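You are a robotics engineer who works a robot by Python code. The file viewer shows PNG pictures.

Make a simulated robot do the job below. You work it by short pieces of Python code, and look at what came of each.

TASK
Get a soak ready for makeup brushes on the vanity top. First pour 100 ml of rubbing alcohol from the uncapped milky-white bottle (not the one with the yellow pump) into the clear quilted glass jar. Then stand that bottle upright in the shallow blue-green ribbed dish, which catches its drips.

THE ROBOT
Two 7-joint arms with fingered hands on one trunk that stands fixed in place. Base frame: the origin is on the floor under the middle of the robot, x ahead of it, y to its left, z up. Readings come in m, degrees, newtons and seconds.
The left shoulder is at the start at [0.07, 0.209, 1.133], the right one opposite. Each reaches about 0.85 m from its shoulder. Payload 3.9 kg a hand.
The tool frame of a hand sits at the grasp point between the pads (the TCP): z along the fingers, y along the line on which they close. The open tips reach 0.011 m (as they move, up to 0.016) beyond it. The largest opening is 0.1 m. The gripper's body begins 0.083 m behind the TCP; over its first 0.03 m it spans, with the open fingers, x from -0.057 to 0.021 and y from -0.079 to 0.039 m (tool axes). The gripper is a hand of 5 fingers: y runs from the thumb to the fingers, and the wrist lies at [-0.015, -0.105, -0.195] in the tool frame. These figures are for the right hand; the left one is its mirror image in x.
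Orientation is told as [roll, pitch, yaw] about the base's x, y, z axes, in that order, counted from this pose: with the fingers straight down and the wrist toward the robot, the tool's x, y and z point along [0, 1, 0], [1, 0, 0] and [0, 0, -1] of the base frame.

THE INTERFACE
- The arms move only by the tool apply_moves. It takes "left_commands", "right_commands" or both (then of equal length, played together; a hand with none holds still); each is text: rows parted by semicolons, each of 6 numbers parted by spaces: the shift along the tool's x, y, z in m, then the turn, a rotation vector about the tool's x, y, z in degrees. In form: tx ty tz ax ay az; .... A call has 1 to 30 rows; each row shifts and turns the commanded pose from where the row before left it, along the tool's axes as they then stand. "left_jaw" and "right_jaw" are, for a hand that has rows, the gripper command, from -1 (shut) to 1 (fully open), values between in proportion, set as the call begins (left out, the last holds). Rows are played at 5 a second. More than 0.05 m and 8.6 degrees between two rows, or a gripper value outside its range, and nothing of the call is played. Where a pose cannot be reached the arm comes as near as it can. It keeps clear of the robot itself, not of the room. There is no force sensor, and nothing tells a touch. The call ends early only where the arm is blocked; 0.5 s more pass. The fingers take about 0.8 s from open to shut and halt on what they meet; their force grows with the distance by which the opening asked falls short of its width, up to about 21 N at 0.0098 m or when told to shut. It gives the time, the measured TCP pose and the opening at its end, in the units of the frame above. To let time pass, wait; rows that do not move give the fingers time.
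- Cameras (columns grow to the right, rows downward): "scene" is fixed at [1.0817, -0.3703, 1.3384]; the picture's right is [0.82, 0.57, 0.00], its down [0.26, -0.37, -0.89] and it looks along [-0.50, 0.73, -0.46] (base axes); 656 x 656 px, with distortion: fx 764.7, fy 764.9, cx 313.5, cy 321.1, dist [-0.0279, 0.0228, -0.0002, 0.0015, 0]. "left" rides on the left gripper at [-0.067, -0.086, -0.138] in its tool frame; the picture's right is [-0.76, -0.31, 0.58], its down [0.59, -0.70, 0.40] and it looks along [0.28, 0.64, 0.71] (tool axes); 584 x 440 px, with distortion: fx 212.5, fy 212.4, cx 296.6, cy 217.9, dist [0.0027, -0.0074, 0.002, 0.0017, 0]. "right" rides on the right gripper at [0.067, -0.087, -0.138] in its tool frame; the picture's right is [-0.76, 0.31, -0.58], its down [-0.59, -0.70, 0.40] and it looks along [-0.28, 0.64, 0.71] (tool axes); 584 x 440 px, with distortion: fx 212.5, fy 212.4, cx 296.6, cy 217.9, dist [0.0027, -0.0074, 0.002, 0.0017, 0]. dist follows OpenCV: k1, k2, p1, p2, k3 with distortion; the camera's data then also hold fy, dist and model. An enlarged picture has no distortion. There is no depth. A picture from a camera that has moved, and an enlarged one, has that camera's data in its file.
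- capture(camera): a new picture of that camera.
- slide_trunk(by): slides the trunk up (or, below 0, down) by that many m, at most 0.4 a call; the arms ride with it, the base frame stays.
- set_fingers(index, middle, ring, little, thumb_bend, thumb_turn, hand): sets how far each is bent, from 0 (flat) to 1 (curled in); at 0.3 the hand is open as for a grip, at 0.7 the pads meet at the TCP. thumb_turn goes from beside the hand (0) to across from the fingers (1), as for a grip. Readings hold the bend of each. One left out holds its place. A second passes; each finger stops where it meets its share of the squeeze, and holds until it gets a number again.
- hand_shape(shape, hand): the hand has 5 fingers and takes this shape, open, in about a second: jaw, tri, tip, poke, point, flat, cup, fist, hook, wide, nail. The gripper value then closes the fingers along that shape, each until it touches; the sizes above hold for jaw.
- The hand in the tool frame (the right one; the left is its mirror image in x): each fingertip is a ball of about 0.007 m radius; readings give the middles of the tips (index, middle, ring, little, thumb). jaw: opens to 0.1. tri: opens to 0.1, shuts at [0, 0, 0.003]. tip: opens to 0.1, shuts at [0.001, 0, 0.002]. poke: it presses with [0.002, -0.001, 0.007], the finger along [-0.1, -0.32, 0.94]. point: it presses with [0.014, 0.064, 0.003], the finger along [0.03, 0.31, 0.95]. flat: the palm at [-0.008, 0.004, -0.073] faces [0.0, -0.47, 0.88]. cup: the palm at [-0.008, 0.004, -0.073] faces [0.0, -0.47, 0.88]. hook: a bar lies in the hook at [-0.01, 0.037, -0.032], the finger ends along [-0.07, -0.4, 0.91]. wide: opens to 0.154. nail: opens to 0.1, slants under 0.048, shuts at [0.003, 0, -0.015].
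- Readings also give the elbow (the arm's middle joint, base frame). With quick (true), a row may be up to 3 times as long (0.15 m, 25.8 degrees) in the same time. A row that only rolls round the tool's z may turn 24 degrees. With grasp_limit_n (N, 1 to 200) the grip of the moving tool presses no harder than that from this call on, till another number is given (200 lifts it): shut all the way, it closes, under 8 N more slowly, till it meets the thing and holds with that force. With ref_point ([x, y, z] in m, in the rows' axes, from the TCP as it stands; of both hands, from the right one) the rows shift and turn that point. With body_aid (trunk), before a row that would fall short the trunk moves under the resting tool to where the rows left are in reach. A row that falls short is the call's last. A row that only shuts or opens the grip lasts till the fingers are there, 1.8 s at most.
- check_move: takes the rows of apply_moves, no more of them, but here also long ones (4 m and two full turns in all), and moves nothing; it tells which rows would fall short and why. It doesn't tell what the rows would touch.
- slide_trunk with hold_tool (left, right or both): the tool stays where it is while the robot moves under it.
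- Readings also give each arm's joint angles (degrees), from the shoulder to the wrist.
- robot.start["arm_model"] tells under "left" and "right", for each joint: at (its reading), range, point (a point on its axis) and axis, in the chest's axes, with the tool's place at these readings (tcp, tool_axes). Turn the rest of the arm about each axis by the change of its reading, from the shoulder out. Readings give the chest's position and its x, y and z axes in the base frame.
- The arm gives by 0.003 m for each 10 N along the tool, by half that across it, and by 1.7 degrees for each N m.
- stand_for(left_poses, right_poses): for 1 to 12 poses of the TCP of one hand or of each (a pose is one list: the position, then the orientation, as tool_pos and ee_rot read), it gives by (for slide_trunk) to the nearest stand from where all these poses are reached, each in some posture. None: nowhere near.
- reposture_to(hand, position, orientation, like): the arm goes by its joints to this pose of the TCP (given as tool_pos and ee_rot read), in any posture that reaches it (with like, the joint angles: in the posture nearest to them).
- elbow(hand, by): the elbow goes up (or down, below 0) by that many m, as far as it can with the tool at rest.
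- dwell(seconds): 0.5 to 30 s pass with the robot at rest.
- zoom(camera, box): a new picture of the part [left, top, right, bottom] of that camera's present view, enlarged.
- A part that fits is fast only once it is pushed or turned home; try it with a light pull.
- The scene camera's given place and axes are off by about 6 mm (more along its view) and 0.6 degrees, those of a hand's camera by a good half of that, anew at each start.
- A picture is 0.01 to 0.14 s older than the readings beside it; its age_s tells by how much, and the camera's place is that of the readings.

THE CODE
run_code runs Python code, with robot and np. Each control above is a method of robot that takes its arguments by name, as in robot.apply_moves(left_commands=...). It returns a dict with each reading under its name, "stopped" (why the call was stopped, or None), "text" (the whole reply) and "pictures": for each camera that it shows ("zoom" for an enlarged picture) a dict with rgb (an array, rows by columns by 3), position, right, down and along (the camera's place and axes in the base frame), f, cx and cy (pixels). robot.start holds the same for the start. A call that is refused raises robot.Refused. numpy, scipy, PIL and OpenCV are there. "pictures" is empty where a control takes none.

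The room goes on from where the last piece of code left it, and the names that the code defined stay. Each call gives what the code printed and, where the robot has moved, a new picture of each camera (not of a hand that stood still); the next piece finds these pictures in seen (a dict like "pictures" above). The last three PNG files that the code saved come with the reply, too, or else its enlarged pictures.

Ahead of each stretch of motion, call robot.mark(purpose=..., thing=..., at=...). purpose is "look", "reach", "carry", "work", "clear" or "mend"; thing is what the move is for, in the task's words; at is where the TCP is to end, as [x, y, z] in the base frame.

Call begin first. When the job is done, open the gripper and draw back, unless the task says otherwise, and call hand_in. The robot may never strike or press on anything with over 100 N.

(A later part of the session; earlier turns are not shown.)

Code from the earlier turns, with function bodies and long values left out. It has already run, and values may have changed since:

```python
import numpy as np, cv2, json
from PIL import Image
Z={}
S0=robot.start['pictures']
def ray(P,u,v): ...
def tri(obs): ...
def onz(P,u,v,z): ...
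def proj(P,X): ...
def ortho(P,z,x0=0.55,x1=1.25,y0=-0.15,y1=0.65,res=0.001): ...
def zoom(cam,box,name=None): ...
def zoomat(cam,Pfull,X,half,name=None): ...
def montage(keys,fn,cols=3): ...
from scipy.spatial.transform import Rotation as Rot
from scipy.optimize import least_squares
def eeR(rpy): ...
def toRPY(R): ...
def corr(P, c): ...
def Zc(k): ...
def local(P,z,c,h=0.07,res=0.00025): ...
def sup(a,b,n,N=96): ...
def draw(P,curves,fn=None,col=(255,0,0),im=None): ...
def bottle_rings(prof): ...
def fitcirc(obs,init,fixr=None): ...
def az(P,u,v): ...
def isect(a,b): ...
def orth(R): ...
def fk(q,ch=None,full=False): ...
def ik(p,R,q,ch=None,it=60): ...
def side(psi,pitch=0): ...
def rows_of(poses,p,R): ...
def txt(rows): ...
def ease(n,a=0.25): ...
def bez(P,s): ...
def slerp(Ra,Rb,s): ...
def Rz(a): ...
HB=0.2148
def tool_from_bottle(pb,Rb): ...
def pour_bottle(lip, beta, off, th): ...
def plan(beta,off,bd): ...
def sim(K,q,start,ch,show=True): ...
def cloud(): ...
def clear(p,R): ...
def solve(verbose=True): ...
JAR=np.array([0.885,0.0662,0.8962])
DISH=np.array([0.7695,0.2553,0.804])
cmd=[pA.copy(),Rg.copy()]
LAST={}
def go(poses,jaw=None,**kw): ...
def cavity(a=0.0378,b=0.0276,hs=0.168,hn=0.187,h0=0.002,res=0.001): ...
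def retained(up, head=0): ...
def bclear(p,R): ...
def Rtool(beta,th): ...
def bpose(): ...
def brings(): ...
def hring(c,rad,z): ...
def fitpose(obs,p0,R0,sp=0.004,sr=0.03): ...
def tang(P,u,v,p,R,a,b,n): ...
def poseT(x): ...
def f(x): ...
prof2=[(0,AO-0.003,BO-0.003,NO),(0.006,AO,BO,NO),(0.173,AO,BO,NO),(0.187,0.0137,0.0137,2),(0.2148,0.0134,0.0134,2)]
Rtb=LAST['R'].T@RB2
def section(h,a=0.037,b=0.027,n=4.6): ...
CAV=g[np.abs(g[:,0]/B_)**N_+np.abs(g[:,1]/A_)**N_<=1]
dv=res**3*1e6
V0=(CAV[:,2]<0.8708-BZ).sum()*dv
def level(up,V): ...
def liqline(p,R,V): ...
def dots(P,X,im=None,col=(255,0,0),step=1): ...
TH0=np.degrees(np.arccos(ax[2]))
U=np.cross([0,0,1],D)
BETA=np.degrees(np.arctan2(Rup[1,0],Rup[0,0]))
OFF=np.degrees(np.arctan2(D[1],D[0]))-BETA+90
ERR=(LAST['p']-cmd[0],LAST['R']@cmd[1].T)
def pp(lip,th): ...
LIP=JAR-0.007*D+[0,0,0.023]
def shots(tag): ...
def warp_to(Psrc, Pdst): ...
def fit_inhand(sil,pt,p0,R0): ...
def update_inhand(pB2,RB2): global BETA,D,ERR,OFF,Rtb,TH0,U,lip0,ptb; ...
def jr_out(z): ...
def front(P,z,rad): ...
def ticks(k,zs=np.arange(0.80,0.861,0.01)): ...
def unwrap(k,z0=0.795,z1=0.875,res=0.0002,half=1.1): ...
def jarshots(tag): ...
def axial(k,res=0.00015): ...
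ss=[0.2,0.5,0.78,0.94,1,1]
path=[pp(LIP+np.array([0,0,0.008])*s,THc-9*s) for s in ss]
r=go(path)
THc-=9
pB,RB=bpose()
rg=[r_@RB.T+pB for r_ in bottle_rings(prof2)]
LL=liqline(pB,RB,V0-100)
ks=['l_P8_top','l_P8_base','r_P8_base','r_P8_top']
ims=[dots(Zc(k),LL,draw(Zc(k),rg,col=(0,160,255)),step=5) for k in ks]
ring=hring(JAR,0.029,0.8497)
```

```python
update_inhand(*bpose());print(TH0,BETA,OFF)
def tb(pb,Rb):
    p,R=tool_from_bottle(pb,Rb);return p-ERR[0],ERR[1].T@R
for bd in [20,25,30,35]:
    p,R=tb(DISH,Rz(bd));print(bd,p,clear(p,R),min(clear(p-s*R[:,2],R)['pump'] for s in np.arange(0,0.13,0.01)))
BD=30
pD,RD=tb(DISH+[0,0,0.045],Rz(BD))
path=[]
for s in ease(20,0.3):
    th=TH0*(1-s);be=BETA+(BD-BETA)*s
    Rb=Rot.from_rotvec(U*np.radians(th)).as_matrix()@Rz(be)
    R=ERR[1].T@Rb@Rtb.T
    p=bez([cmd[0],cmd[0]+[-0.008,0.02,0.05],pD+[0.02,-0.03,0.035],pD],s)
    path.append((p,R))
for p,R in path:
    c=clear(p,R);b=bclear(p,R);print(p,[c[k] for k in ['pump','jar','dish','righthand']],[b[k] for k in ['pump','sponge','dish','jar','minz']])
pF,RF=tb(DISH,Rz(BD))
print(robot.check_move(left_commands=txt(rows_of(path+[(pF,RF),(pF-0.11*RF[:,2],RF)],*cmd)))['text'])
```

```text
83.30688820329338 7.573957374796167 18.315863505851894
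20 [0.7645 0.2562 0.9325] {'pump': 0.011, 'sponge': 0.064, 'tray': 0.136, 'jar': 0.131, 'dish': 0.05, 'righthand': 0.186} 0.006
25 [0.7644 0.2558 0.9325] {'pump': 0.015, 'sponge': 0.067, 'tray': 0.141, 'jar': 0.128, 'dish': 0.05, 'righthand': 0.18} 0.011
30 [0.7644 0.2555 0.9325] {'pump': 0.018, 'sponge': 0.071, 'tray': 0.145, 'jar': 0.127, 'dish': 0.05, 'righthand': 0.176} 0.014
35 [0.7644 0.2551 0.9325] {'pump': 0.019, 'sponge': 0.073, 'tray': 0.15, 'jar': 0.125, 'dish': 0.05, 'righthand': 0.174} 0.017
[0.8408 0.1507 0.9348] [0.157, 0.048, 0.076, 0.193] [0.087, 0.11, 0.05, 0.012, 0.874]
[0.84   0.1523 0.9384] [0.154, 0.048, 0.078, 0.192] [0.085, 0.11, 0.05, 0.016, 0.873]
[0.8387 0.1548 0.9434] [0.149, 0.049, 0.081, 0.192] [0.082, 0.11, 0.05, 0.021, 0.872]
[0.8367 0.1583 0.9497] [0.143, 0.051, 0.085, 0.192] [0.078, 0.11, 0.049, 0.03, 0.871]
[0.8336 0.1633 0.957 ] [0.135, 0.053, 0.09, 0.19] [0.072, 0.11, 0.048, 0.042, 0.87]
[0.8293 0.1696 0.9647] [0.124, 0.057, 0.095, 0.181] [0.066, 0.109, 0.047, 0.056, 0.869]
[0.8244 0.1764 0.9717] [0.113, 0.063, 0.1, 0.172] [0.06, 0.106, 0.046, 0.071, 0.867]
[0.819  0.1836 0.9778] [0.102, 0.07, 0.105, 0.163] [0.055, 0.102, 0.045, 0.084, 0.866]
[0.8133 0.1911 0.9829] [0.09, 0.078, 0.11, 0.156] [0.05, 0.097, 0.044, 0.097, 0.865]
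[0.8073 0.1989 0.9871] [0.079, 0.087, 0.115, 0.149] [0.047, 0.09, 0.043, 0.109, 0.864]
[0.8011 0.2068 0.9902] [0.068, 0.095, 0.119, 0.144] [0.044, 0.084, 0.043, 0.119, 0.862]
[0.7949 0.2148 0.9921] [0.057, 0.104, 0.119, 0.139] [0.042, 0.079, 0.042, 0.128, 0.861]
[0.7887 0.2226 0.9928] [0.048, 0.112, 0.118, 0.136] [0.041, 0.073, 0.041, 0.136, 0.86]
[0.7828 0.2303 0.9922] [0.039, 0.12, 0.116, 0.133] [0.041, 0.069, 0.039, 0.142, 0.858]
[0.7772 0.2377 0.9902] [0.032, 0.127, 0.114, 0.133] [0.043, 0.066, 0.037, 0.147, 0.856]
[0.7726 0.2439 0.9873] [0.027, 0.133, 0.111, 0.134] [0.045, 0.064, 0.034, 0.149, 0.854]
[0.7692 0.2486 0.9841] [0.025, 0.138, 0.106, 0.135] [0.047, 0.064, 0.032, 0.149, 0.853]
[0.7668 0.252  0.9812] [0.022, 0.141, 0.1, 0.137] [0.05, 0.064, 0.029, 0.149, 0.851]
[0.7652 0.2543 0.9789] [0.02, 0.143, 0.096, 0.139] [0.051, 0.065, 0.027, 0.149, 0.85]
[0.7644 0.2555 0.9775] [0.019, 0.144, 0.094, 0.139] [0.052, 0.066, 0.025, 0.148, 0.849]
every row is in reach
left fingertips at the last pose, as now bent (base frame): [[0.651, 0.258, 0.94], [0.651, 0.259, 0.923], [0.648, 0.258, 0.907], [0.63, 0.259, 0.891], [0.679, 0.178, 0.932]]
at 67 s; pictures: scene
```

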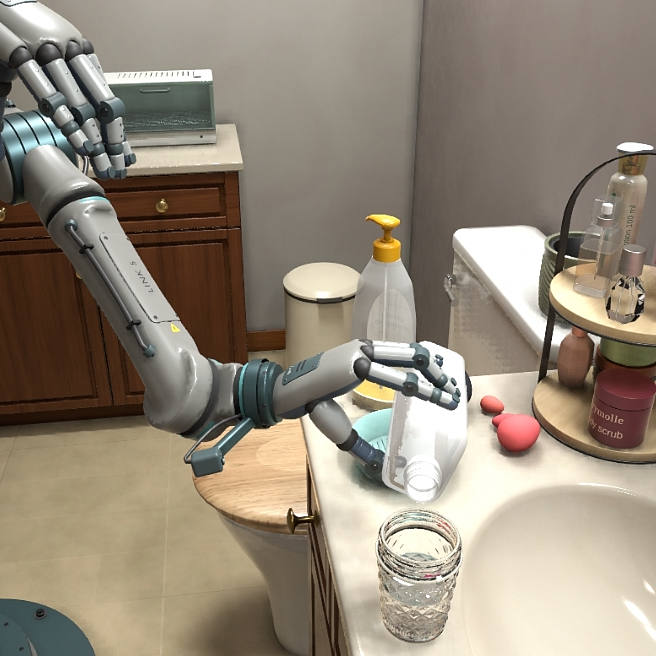

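```python
BD=35
pD,RD=tb(DISH+[0,0,0.042],Rz(BD))
path=[]
for s in ease(20,0.3):
    th=TH0*(1-s);be=BETA+(BD-BETA)*s**1.3
    Rb=Rot.from_rotvec(U*np.radians(th)).as_matrix()@Rz(be)
    p=bez([cmd[0],cmd[0]+[0.006,-0.012,0.05],pD+[0.025,-0.04,0.035],pD],s)
    path.append((p,ERR[1].T@Rb@Rtb.T))
cs=[clear(p,R) for p,R in path];bs=[bclear(p,R) for p,R in path]
print({k:min(c[k] for c in cs) for k in cs[0]},{k:min(c[k] for c in bs) for k in bs[0]})
assert min(c['jar'] for c in bs)>0.009 and min(c['dish'] for c in bs)>0.015 and min(c['pump'] for c in cs)>0.015
ck=robot.check_move(left_commands=txt(rows_of(path,*cmd)))['text'];print(ck);assert 'every row is in reach' in ck
robot.mark(purpose='carry',thing='uncapped milky-white bottle to the ribbed dish',at=[float(v) for v in pD])
r=go(path)
print(r['left_fingertips'])
```

```text
{'pump': 0.02, 'sponge': 0.102, 'tray': 0.148, 'jar': 0.041, 'dish': 0.077, 'righthand': 0.134} {'pump': 0.05, 'sponge': 0.065, 'tray': 0.132, 'jar': 0.011, 'dish': 0.023, 'righthand': 0.239, 'minz': 0.846}
every row is in reach
left fingertips at the last pose, as now bent (base frame): [[0.752, 0.293, 0.983], [0.752, 0.294, 0.966], [0.748, 0.292, 0.95], [0.731, 0.292, 0.934], [0.787, 0.215, 0.975]]
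t 70.8 stopped None pos [0.7658 0.2548 0.9748] err [ 0.0014 -0.0003  0.0003] [0.0877 0.2893 0.0203] w 0.0649 q [95.7, -8.4, 11.6, 43.7, 37.0, 99.5, 4.7] chest [0.0016, 0.0007, 1.1328]
[[-0.0053, 0.0414, 0.0045], [0.012, 0.0408, 0.0038], [0.0268, 0.0389, -0.0004], [0.0425, 0.0449, -0.0164], [-0.0023, -0.0448, 0.0043]]
at 71 s; pictures: scene, left
```

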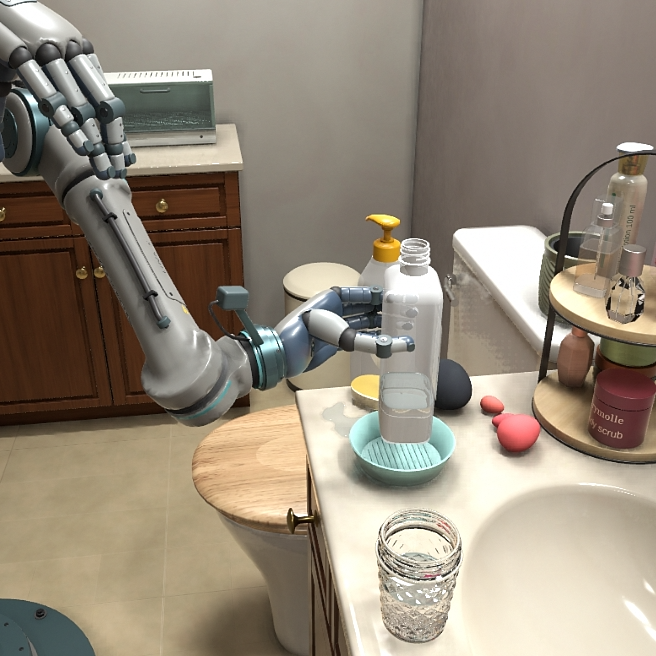

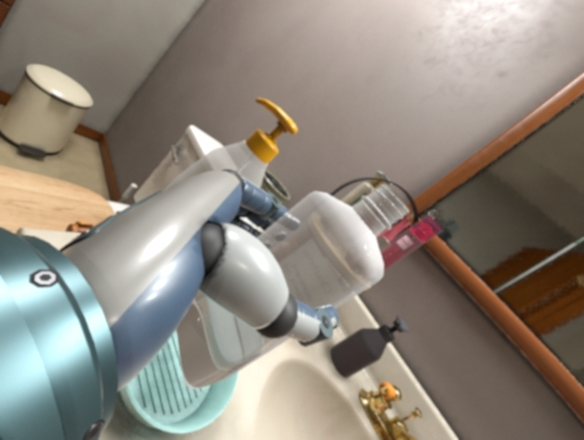

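```python
S9=dict(seen)
pB,RB=bpose()
zoom('scene',[340,360,470,490],'s_D_base')
zoom('scene',[355,230,475,350],'s_D_top')
zoom('left',[110,280,290,440],'l_D_base')
zoom('left',[270,170,410,320],'l_D_top')
zoomat('right',S0['right'],pB+RB@[0,0,0.0],42,'r_D_base')
zoomat('right',S0['right'],pB+RB@[0,0,0.18],42,'r_D_top')
rg=[r_@RB.T+pB for r_ in bottle_rings(prof2)]
dr=[hring(DISH,0.0581,0.8305),hring(DISH,0.0444,0.803)]
LL=liqline(pB,RB,V0-100)
def ov(k): return draw(Zc(k),dr,col=(255,0,255),im=draw(Zc(k),rg,col=(0,160,255)))
Image.fromarray(np.hstack([ov('s_D_base'),ov('s_D_top')])).save('m1.png')
ims=[ov(k) for k in ['l_D_base','l_D_top','r_D_base','r_D_top']]
Image.fromarray(np.vstack([np.hstack(ims[:2]),np.hstack(ims[2:])])).save('m2.png')
Image.fromarray(Z['s_D_base']['rgb']).save('m3.png')
```

```text
at 71 s; pictures: m1.png, m2.png, m3.png
```

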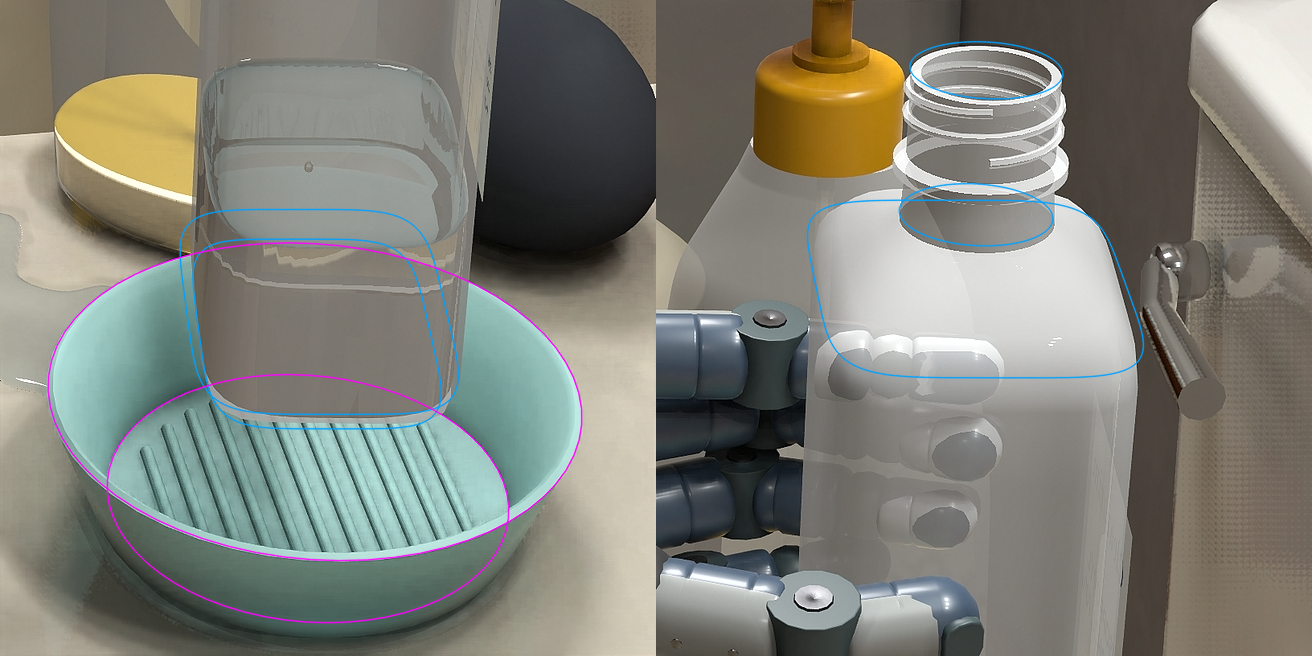

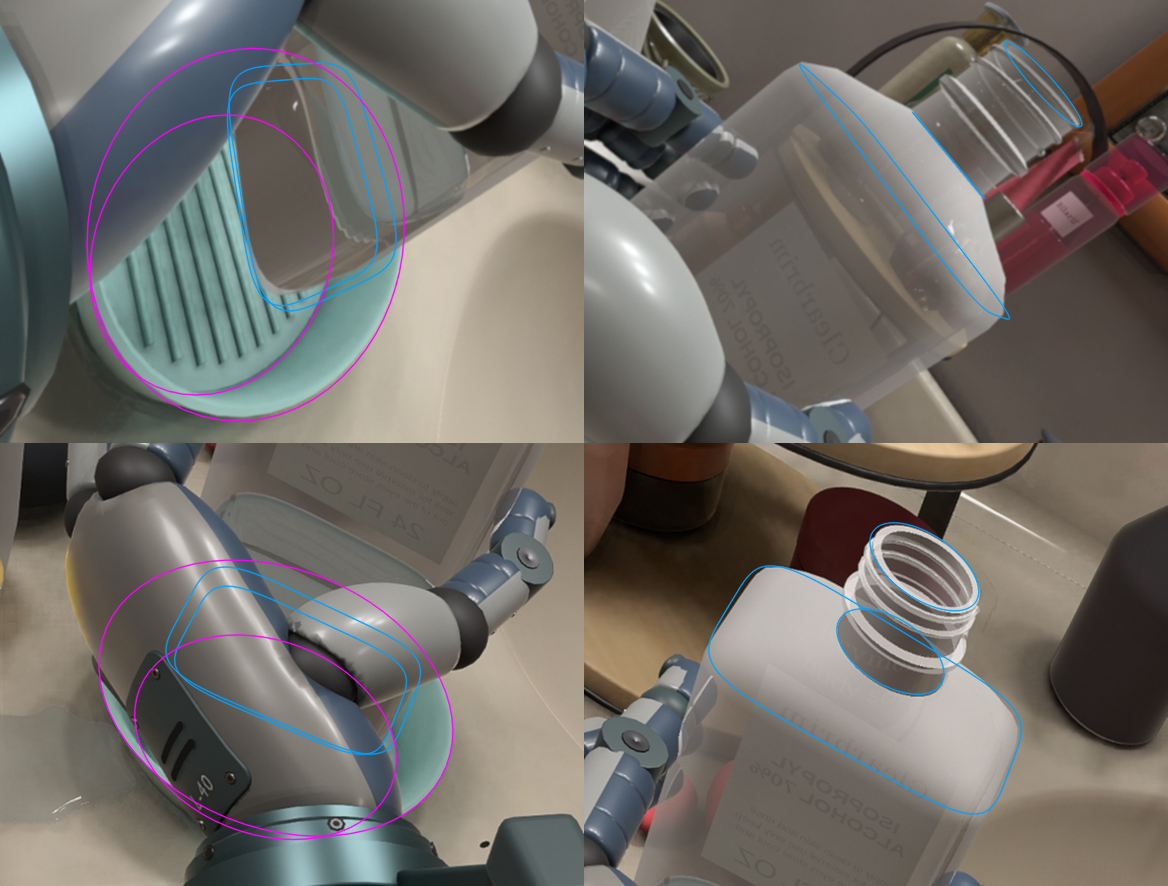

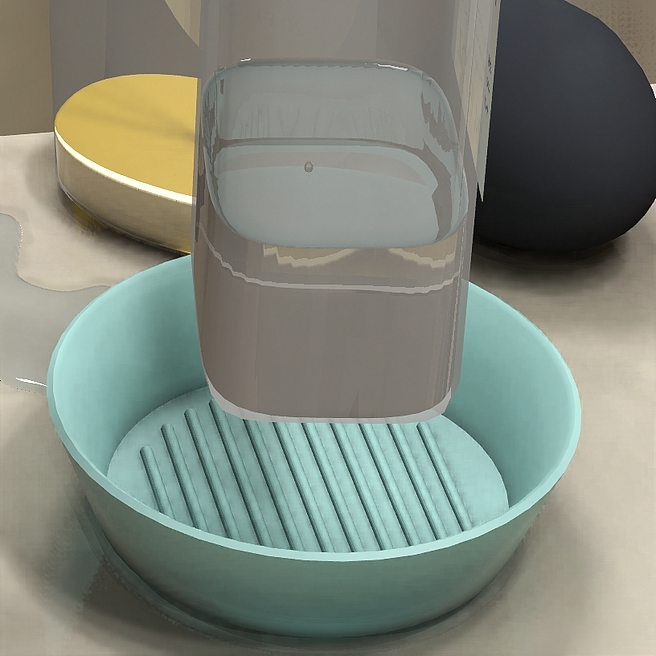

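```python
pB2,RB2=fit_inhand([('s_D_base',[(199,20),(193,200),(191,260),(476,230),(468,300)]),('s_D_top',[(150,400),(143,560),(481,400),(466,640)]),
  ('l_D_top',[(96,160),(206,71),(316,380),(406,322)]),('l_D_base',[(400,240),(520,160)]),('r_D_top',[(116,222),(416,347),(371,437)])],
  [('s_D_top',[0,0,HB],330,74),('r_D_top',[0,0,HB],338,123),('l_D_top',[0,0,HB],457,83)],*bpose())
print(pB2,RB2[:,2],np.degrees(np.arccos(RB2[2,2])),np.degrees(np.arctan2(RB2[1,0],RB2[0,0])))
liq2=[(204,110),(222,70),(300,61),(400,62),(440,85),(466,190),(450,234),(380,246),(290,246),(232,232),(207,180)]
def f(x):
    r=[]
    for u,v in liq2:
        X=RB2.T@(onz(Zc('s_D_base'),u,v,x[0])-pB2);q=(abs(X[0]/x[2])**4.4+abs(X[1]/x[1])**4.4)**(1/4.4)
        r.append((q-1)*np.hypot(X[0],X[1])/q/0.0005)
    return r
s=least_squares(f,[pB2[2]+0.045,0.037,0.027]);print('level above base',s.x[0]-pB2[2],s.x[1:],np.round(s.fun,1))
hl=s.x[0]-pB2[2];print('left',(CAV[:,2]<hl).sum()*dv,'poured',V0-(CAV[:,2]<hl).sum()*dv)
rg=[r_@RB2.T+pB2 for r_ in bottle_rings(prof2)]
LL=liqline(pB2,RB2,V0-100);LL=np.c_[sup(0.037,0.027,4.4),np.full(96,hl)]@RB2.T+pB2
Image.fromarray(np.hstack([dots(Zc('s_D_base'),LL,ov('s_D_base')),np.pad(dots(Zc('l_D_base'),LL,ov('l_D_base')),((0,213),(0,0),(0,0)))])).save('m1.png')
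```

```text
[ 0.0012  0.0022 -0.0004] [ 1.5627 -0.735  -0.3837] [ 0.1 -0.3 -0.4 -0.5 -1.1 -0.6 -0.5 -0.7  0.7  0.1 -0.5 -0.7 -1.   0.2
 -1.4 -0.9  1.   3.  -0.1  0.1  0.4  0.6 -0.8  0.   0.3 -0.1 -0.5]
[0.768  0.2615 0.8464] [ 0.014  -0.0306  0.9994] 1.9270305884481251 34.2658121829633
level above base 0.04393897108198408 [0.0365 0.0271] [-0.9 -1.  -0.5  1.6  0.9 -2.2 -2.6 -0.   0.5  2.2  2.1]
left 156.98841600000003 poured 104.87808000000001
at 71 s; pictures: m1.png
```

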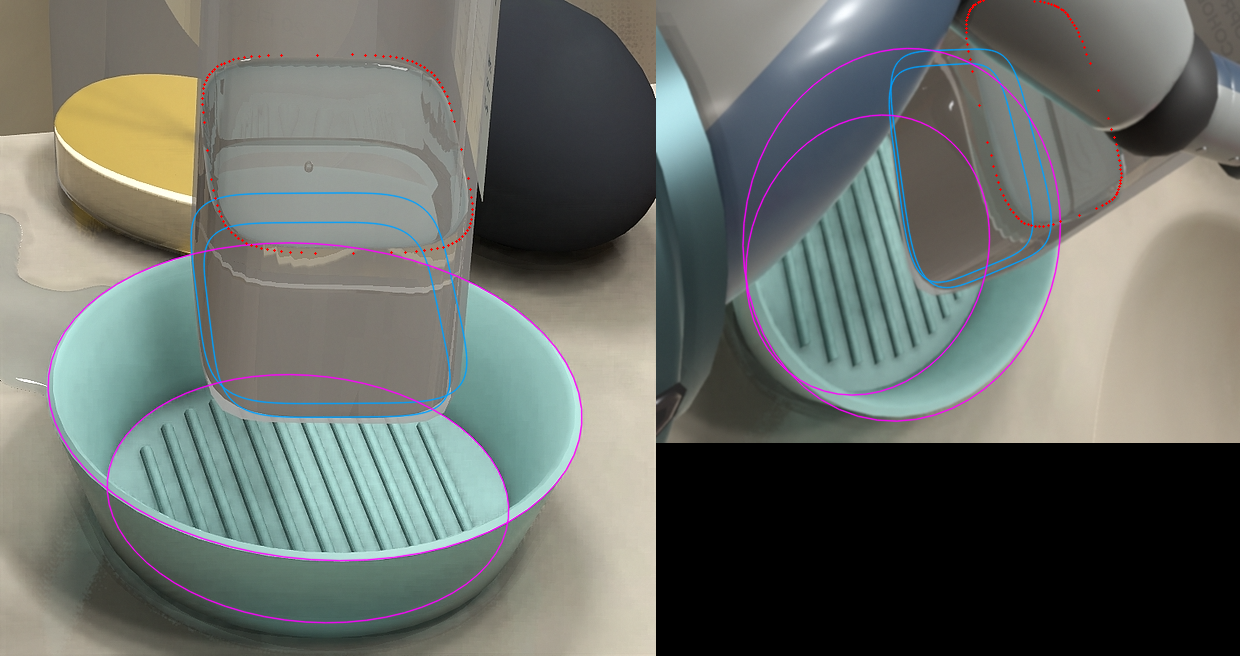

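```python
pB0,RB0=bpose();RBm=slerp(RB0,RB2,0.8);pBm=pB0+0.8*(pB2-pB0)
Rtb=LAST['R'].T@RBm;ptb=LAST['R'].T@(pBm-LAST['p']);ERR=(LAST['p']-cmd[0],LAST['R']@cmd[1].T)
tgt=np.array([DISH[0],DISH[1],0.8028])
path=[]
for sz,sx in zip([0.05,0.15,0.3,0.47,0.63,0.76,0.86,0.93,0.975,1.0,1.0],[0.15,0.4,0.7,0.9,1,1,1,1,1,1,1]):
    pb=np.r_[(pBm+(tgt-pBm)*sx)[:2],pBm[2]+(tgt-pBm)[2]*sz]
    path.append(tb(pb,slerp(RBm,Rz(34.5),sx)))
print(path[-1][0],clear(*path[-1]))
robot.mark(purpose='carry',thing='uncapped milky-white bottle into the ribbed dish',at=[float(v) for v in path[-1][0]])
r=go(path)
print(r['left_fingertips'])
pB,RB=bpose();print(pB,RB[:,2])
zoom('scene',[340,370,470,500],'s_E_base')
zoom('scene',[350,255,470,375],'s_E_top')
zoom('left',[110,280,290,440],'l_E_base')
zoom('left',[270,170,410,320],'l_E_top')
rg=[r_@RB.T+pB for r_ in bottle_rings(prof2)]
Image.fromarray(np.hstack([ov('s_E_base'),ov('s_E_top')])).save('m1.png')
Image.fromarray(np.vstack([np.hstack([Z['l_D_top']['rgb'],Z['l_E_top']['rgb']]),np.hstack([Z['l_E_base']['rgb'],ov('l_E_base')])])).save('m2.png')
```

```text
[0.7641 0.2533 0.9309] {'pump': 0.021, 'sponge': 0.073, 'tray': 0.152, 'jar': 0.124, 'dish': 0.046, 'righthand': 0.173}
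t 73.1 stopped None pos [0.7648 0.2531 0.9309] err [ 0.0007 -0.0002  0.    ] [ 0.1611  0.1102 -0.243 ] w 0.0649 q [86.3, -9.1, 11.6, 33.1, 36.5, 98.3, 5.4] chest [-0.0003, -0.001, 1.1338]
[[-0.0063, 0.0403, 0.0036], [0.0106, 0.0394, 0.0035], [0.0268, 0.0389, -0.0004], [0.0425, 0.0449, -0.0164], [-0.0041, -0.0451, 0.0035]]
[0.7692 0.2555 0.8025] [-0.0031 -0.0013  1.    ]
at 73 s; pictures: scene, left, m1.png, m2.png
```

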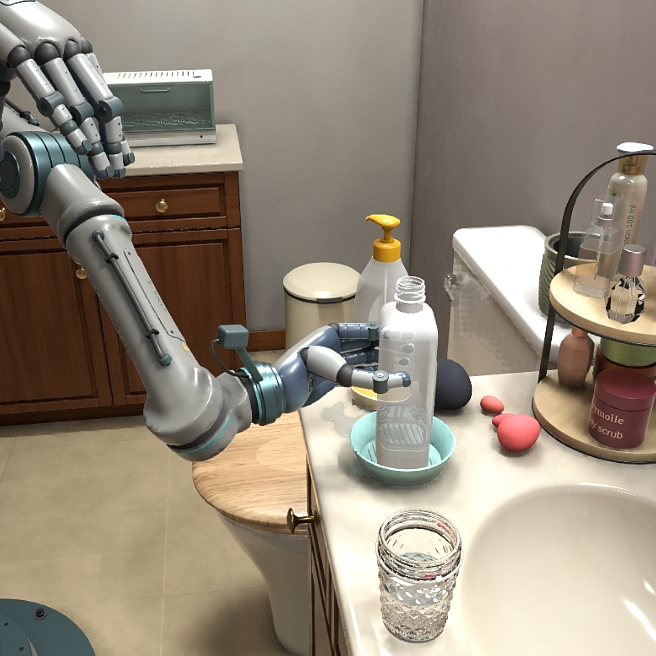

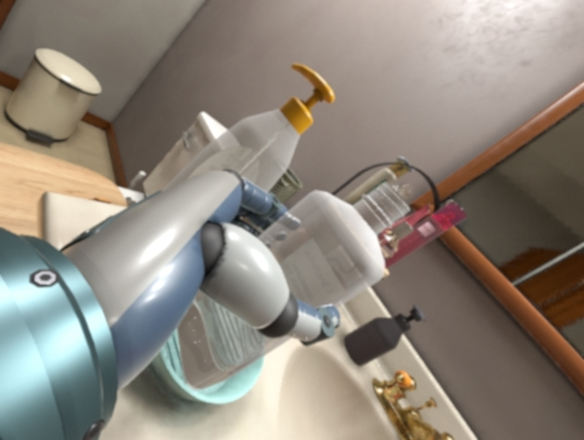

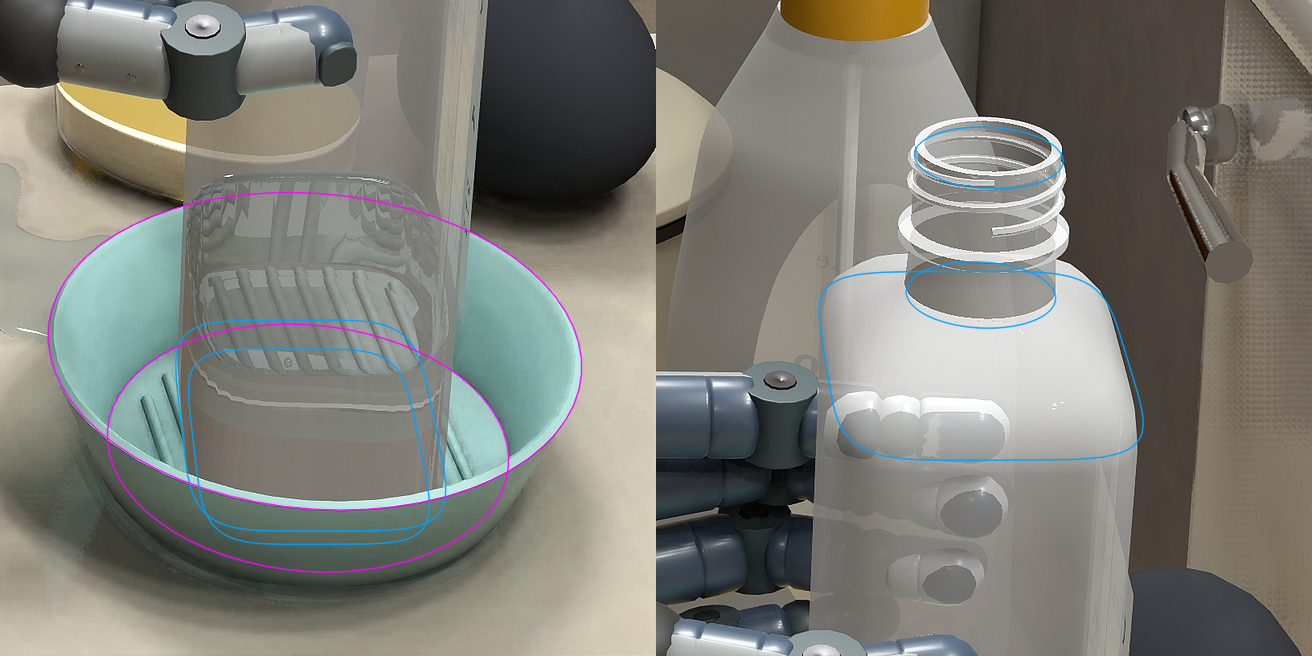

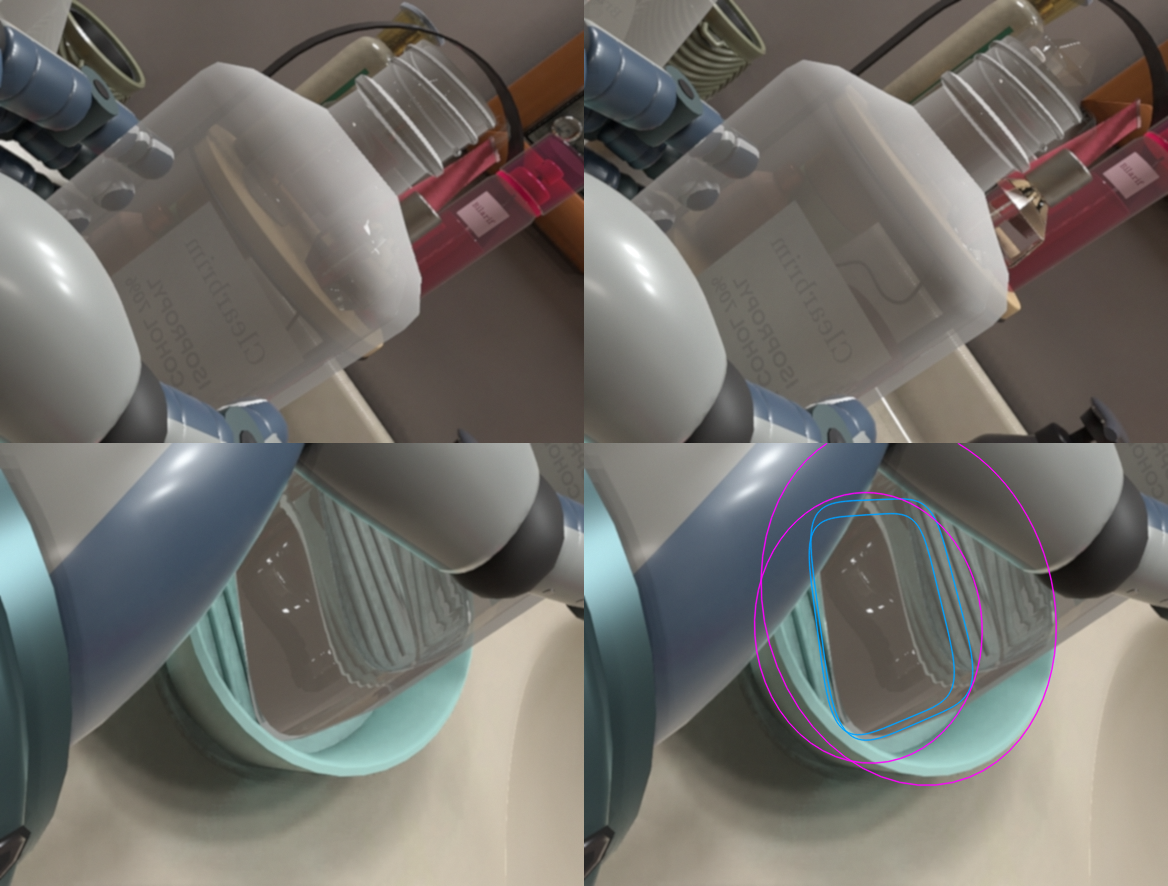

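```python
p0_,R0_=cmd[0].copy(),cmd[1].copy()
zt=R0_[:,2].copy();zt[2]=0;zt/=np.linalg.norm(zt)
pEnd=p0_-0.15*zt+[0,0,0.03]
back=[(bez([p0_,p0_-0.07*zt,p0_-0.11*zt+[0,0,0.005],pEnd],s),R0_) for s in ease(11,0.4)]
cs=[clear(p,R) for p,R in back];print({k:min(c[k] for c in cs) for k in cs[0]})
ck=robot.check_move(left_commands=txt(rows_of(back,*cmd)))['text'];print(ck);assert 'every row is in reach' in ck
robot.mark(purpose='clear',thing='uncapped milky-white bottle',at=[float(v) for v in pEnd])
r=go([(p0_,R0_)],jaw=1)
assert r['left_grip_width']>0.095
r=go(back)
```

```text
{'pump': 0.019, 'sponge': 0.076, 'tray': 0.158, 'jar': 0.125, 'dish': 0.048, 'righthand': 0.13}
every row is in reach
left fingertips at the last pose, as now bent (base frame): [[0.615, 0.229, 0.968], [0.615, 0.23, 0.951], [0.612, 0.228, 0.935], [0.594, 0.227, 0.919], [0.65, 0.152, 0.963]]
t 74.4 stopped None pos [0.7653 0.2524 0.9307] err [ 0.0012 -0.0009 -0.0002] [ 0.1199  0.2016 -0.0393] w 0.1 q [86.2, -9.1, 11.7, 33.3, 36.5, 98.3, 5.5] chest [-0.0006, 0.0003, 1.1321]
t 77.0 stopped None pos [0.6281 0.1913 0.9603] err [ 0.0008 -0.0005 -0.0006] [-0.0624  0.1195 -0.0396] w 0.0994 q [113.2, -13.5, 18.4, 84.7, 34.4, 120.0, 17.7] chest [-0.0007, 0.0004, 1.1322]
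at 77 s; pictures: scene, left
```

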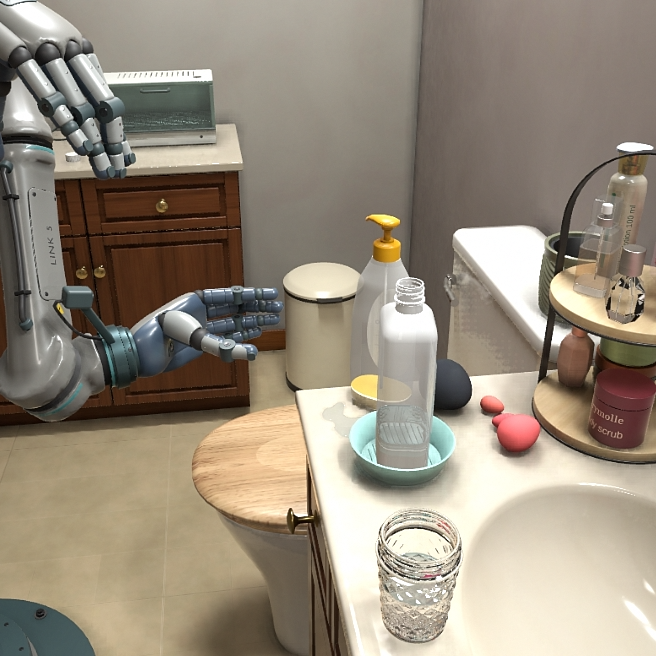

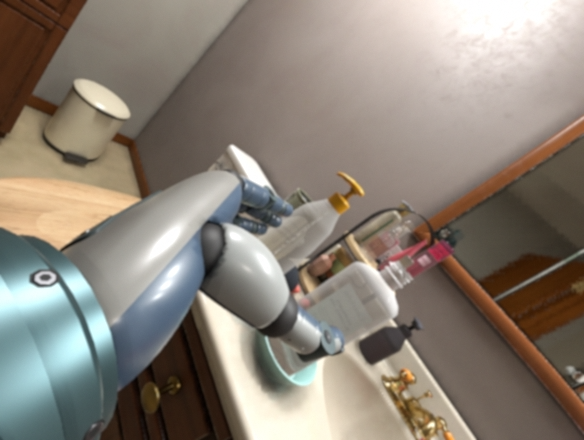

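```python
SF=dict(seen)
zoom('scene',[300,260,560,520],'s_F')
zoom('scene',[330,480,510,656],'s_Fjar')
zoom('right',[150,120,310,260],'r_F')
rg=[r_@Rz(34.5).T+np.array([DISH[0],DISH[1],0.8045]) for r_ in bottle_rings(prof2)]
Image.fromarray(np.hstack([draw(Zc('s_F'),rg,col=(0,160,255)),Z['s_Fjar']['rgb']])).save('m1.png')
Image.fromarray(np.hstack([Z['r_jar']['rgb'],Z['r_F']['rgb']])).save('m2.png')
d=np.abs(cv2.GaussianBlur(SF['scene']['rgb'],(3,3),0).astype(int)-cv2.GaussianBlur(S0['scene']['rgb'],(3,3),0).astype(int)).max(2)
u=unwrap('s_Fjar')
Image.fromarray(np.hstack([np.repeat(np.clip(d*4,0,255).astype(np.uint8)[...,None],3,2),np.pad(u,((0,656-u.shape[0]),(0,0),(0,0)))])).save('m3.png')
```

```text
at 77 s; pictures: m1.png, m2.png, m3.png
```

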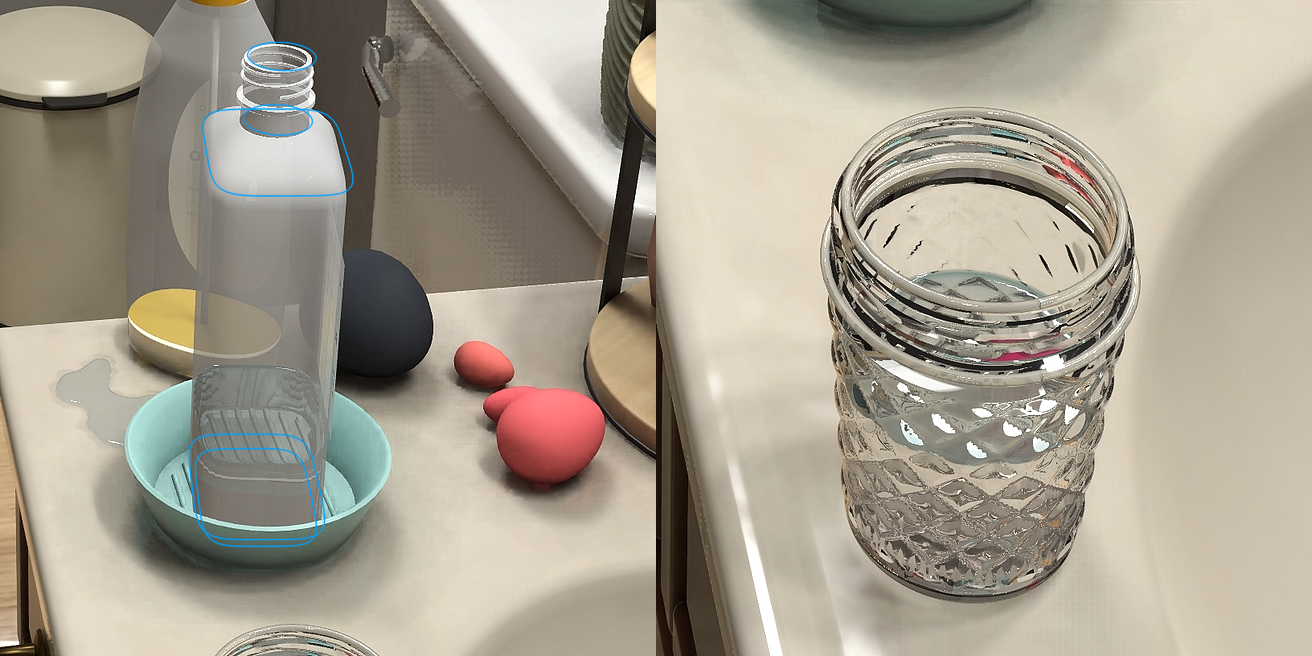

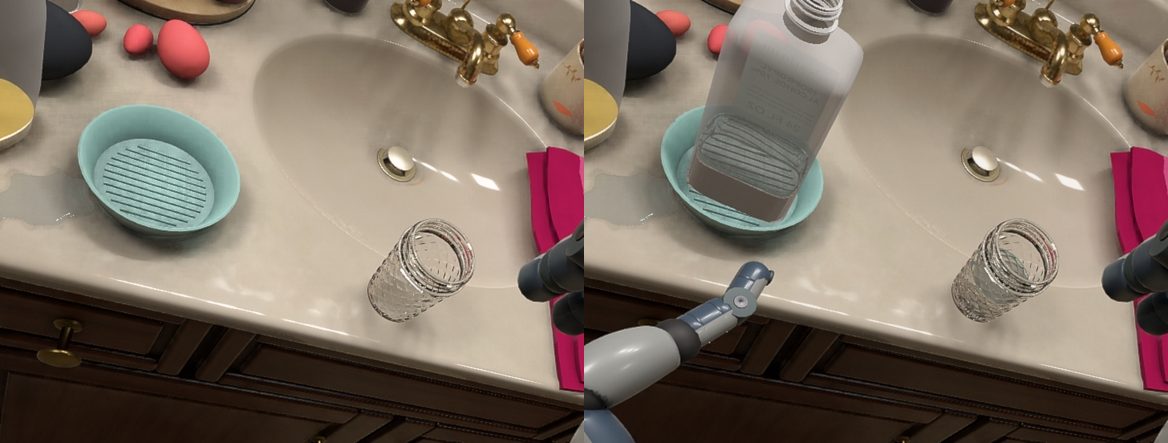

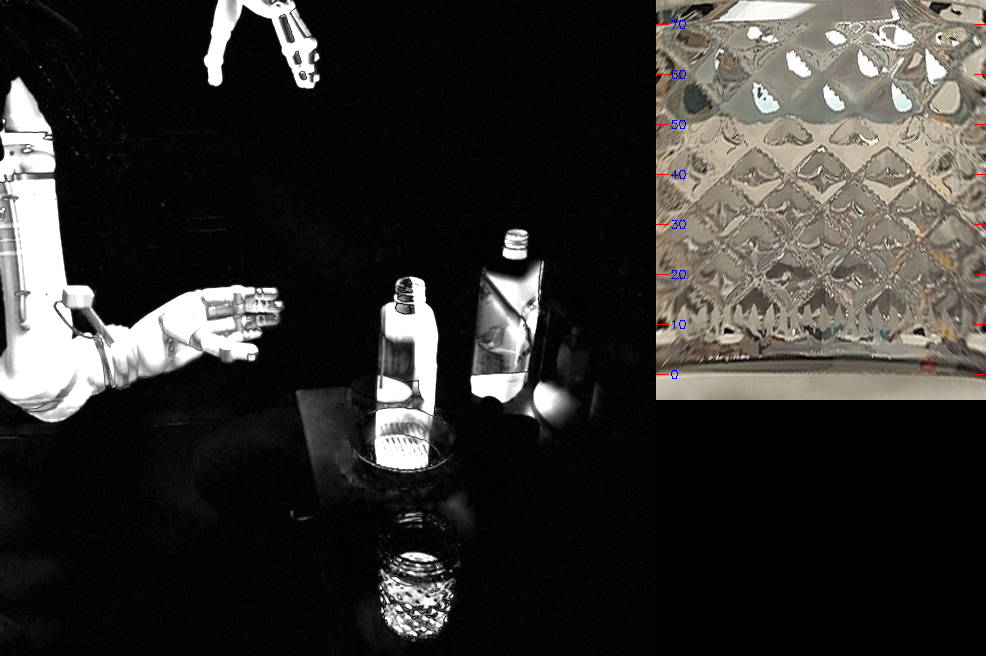

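Request:
hand_in()

```text
Handed in.
```

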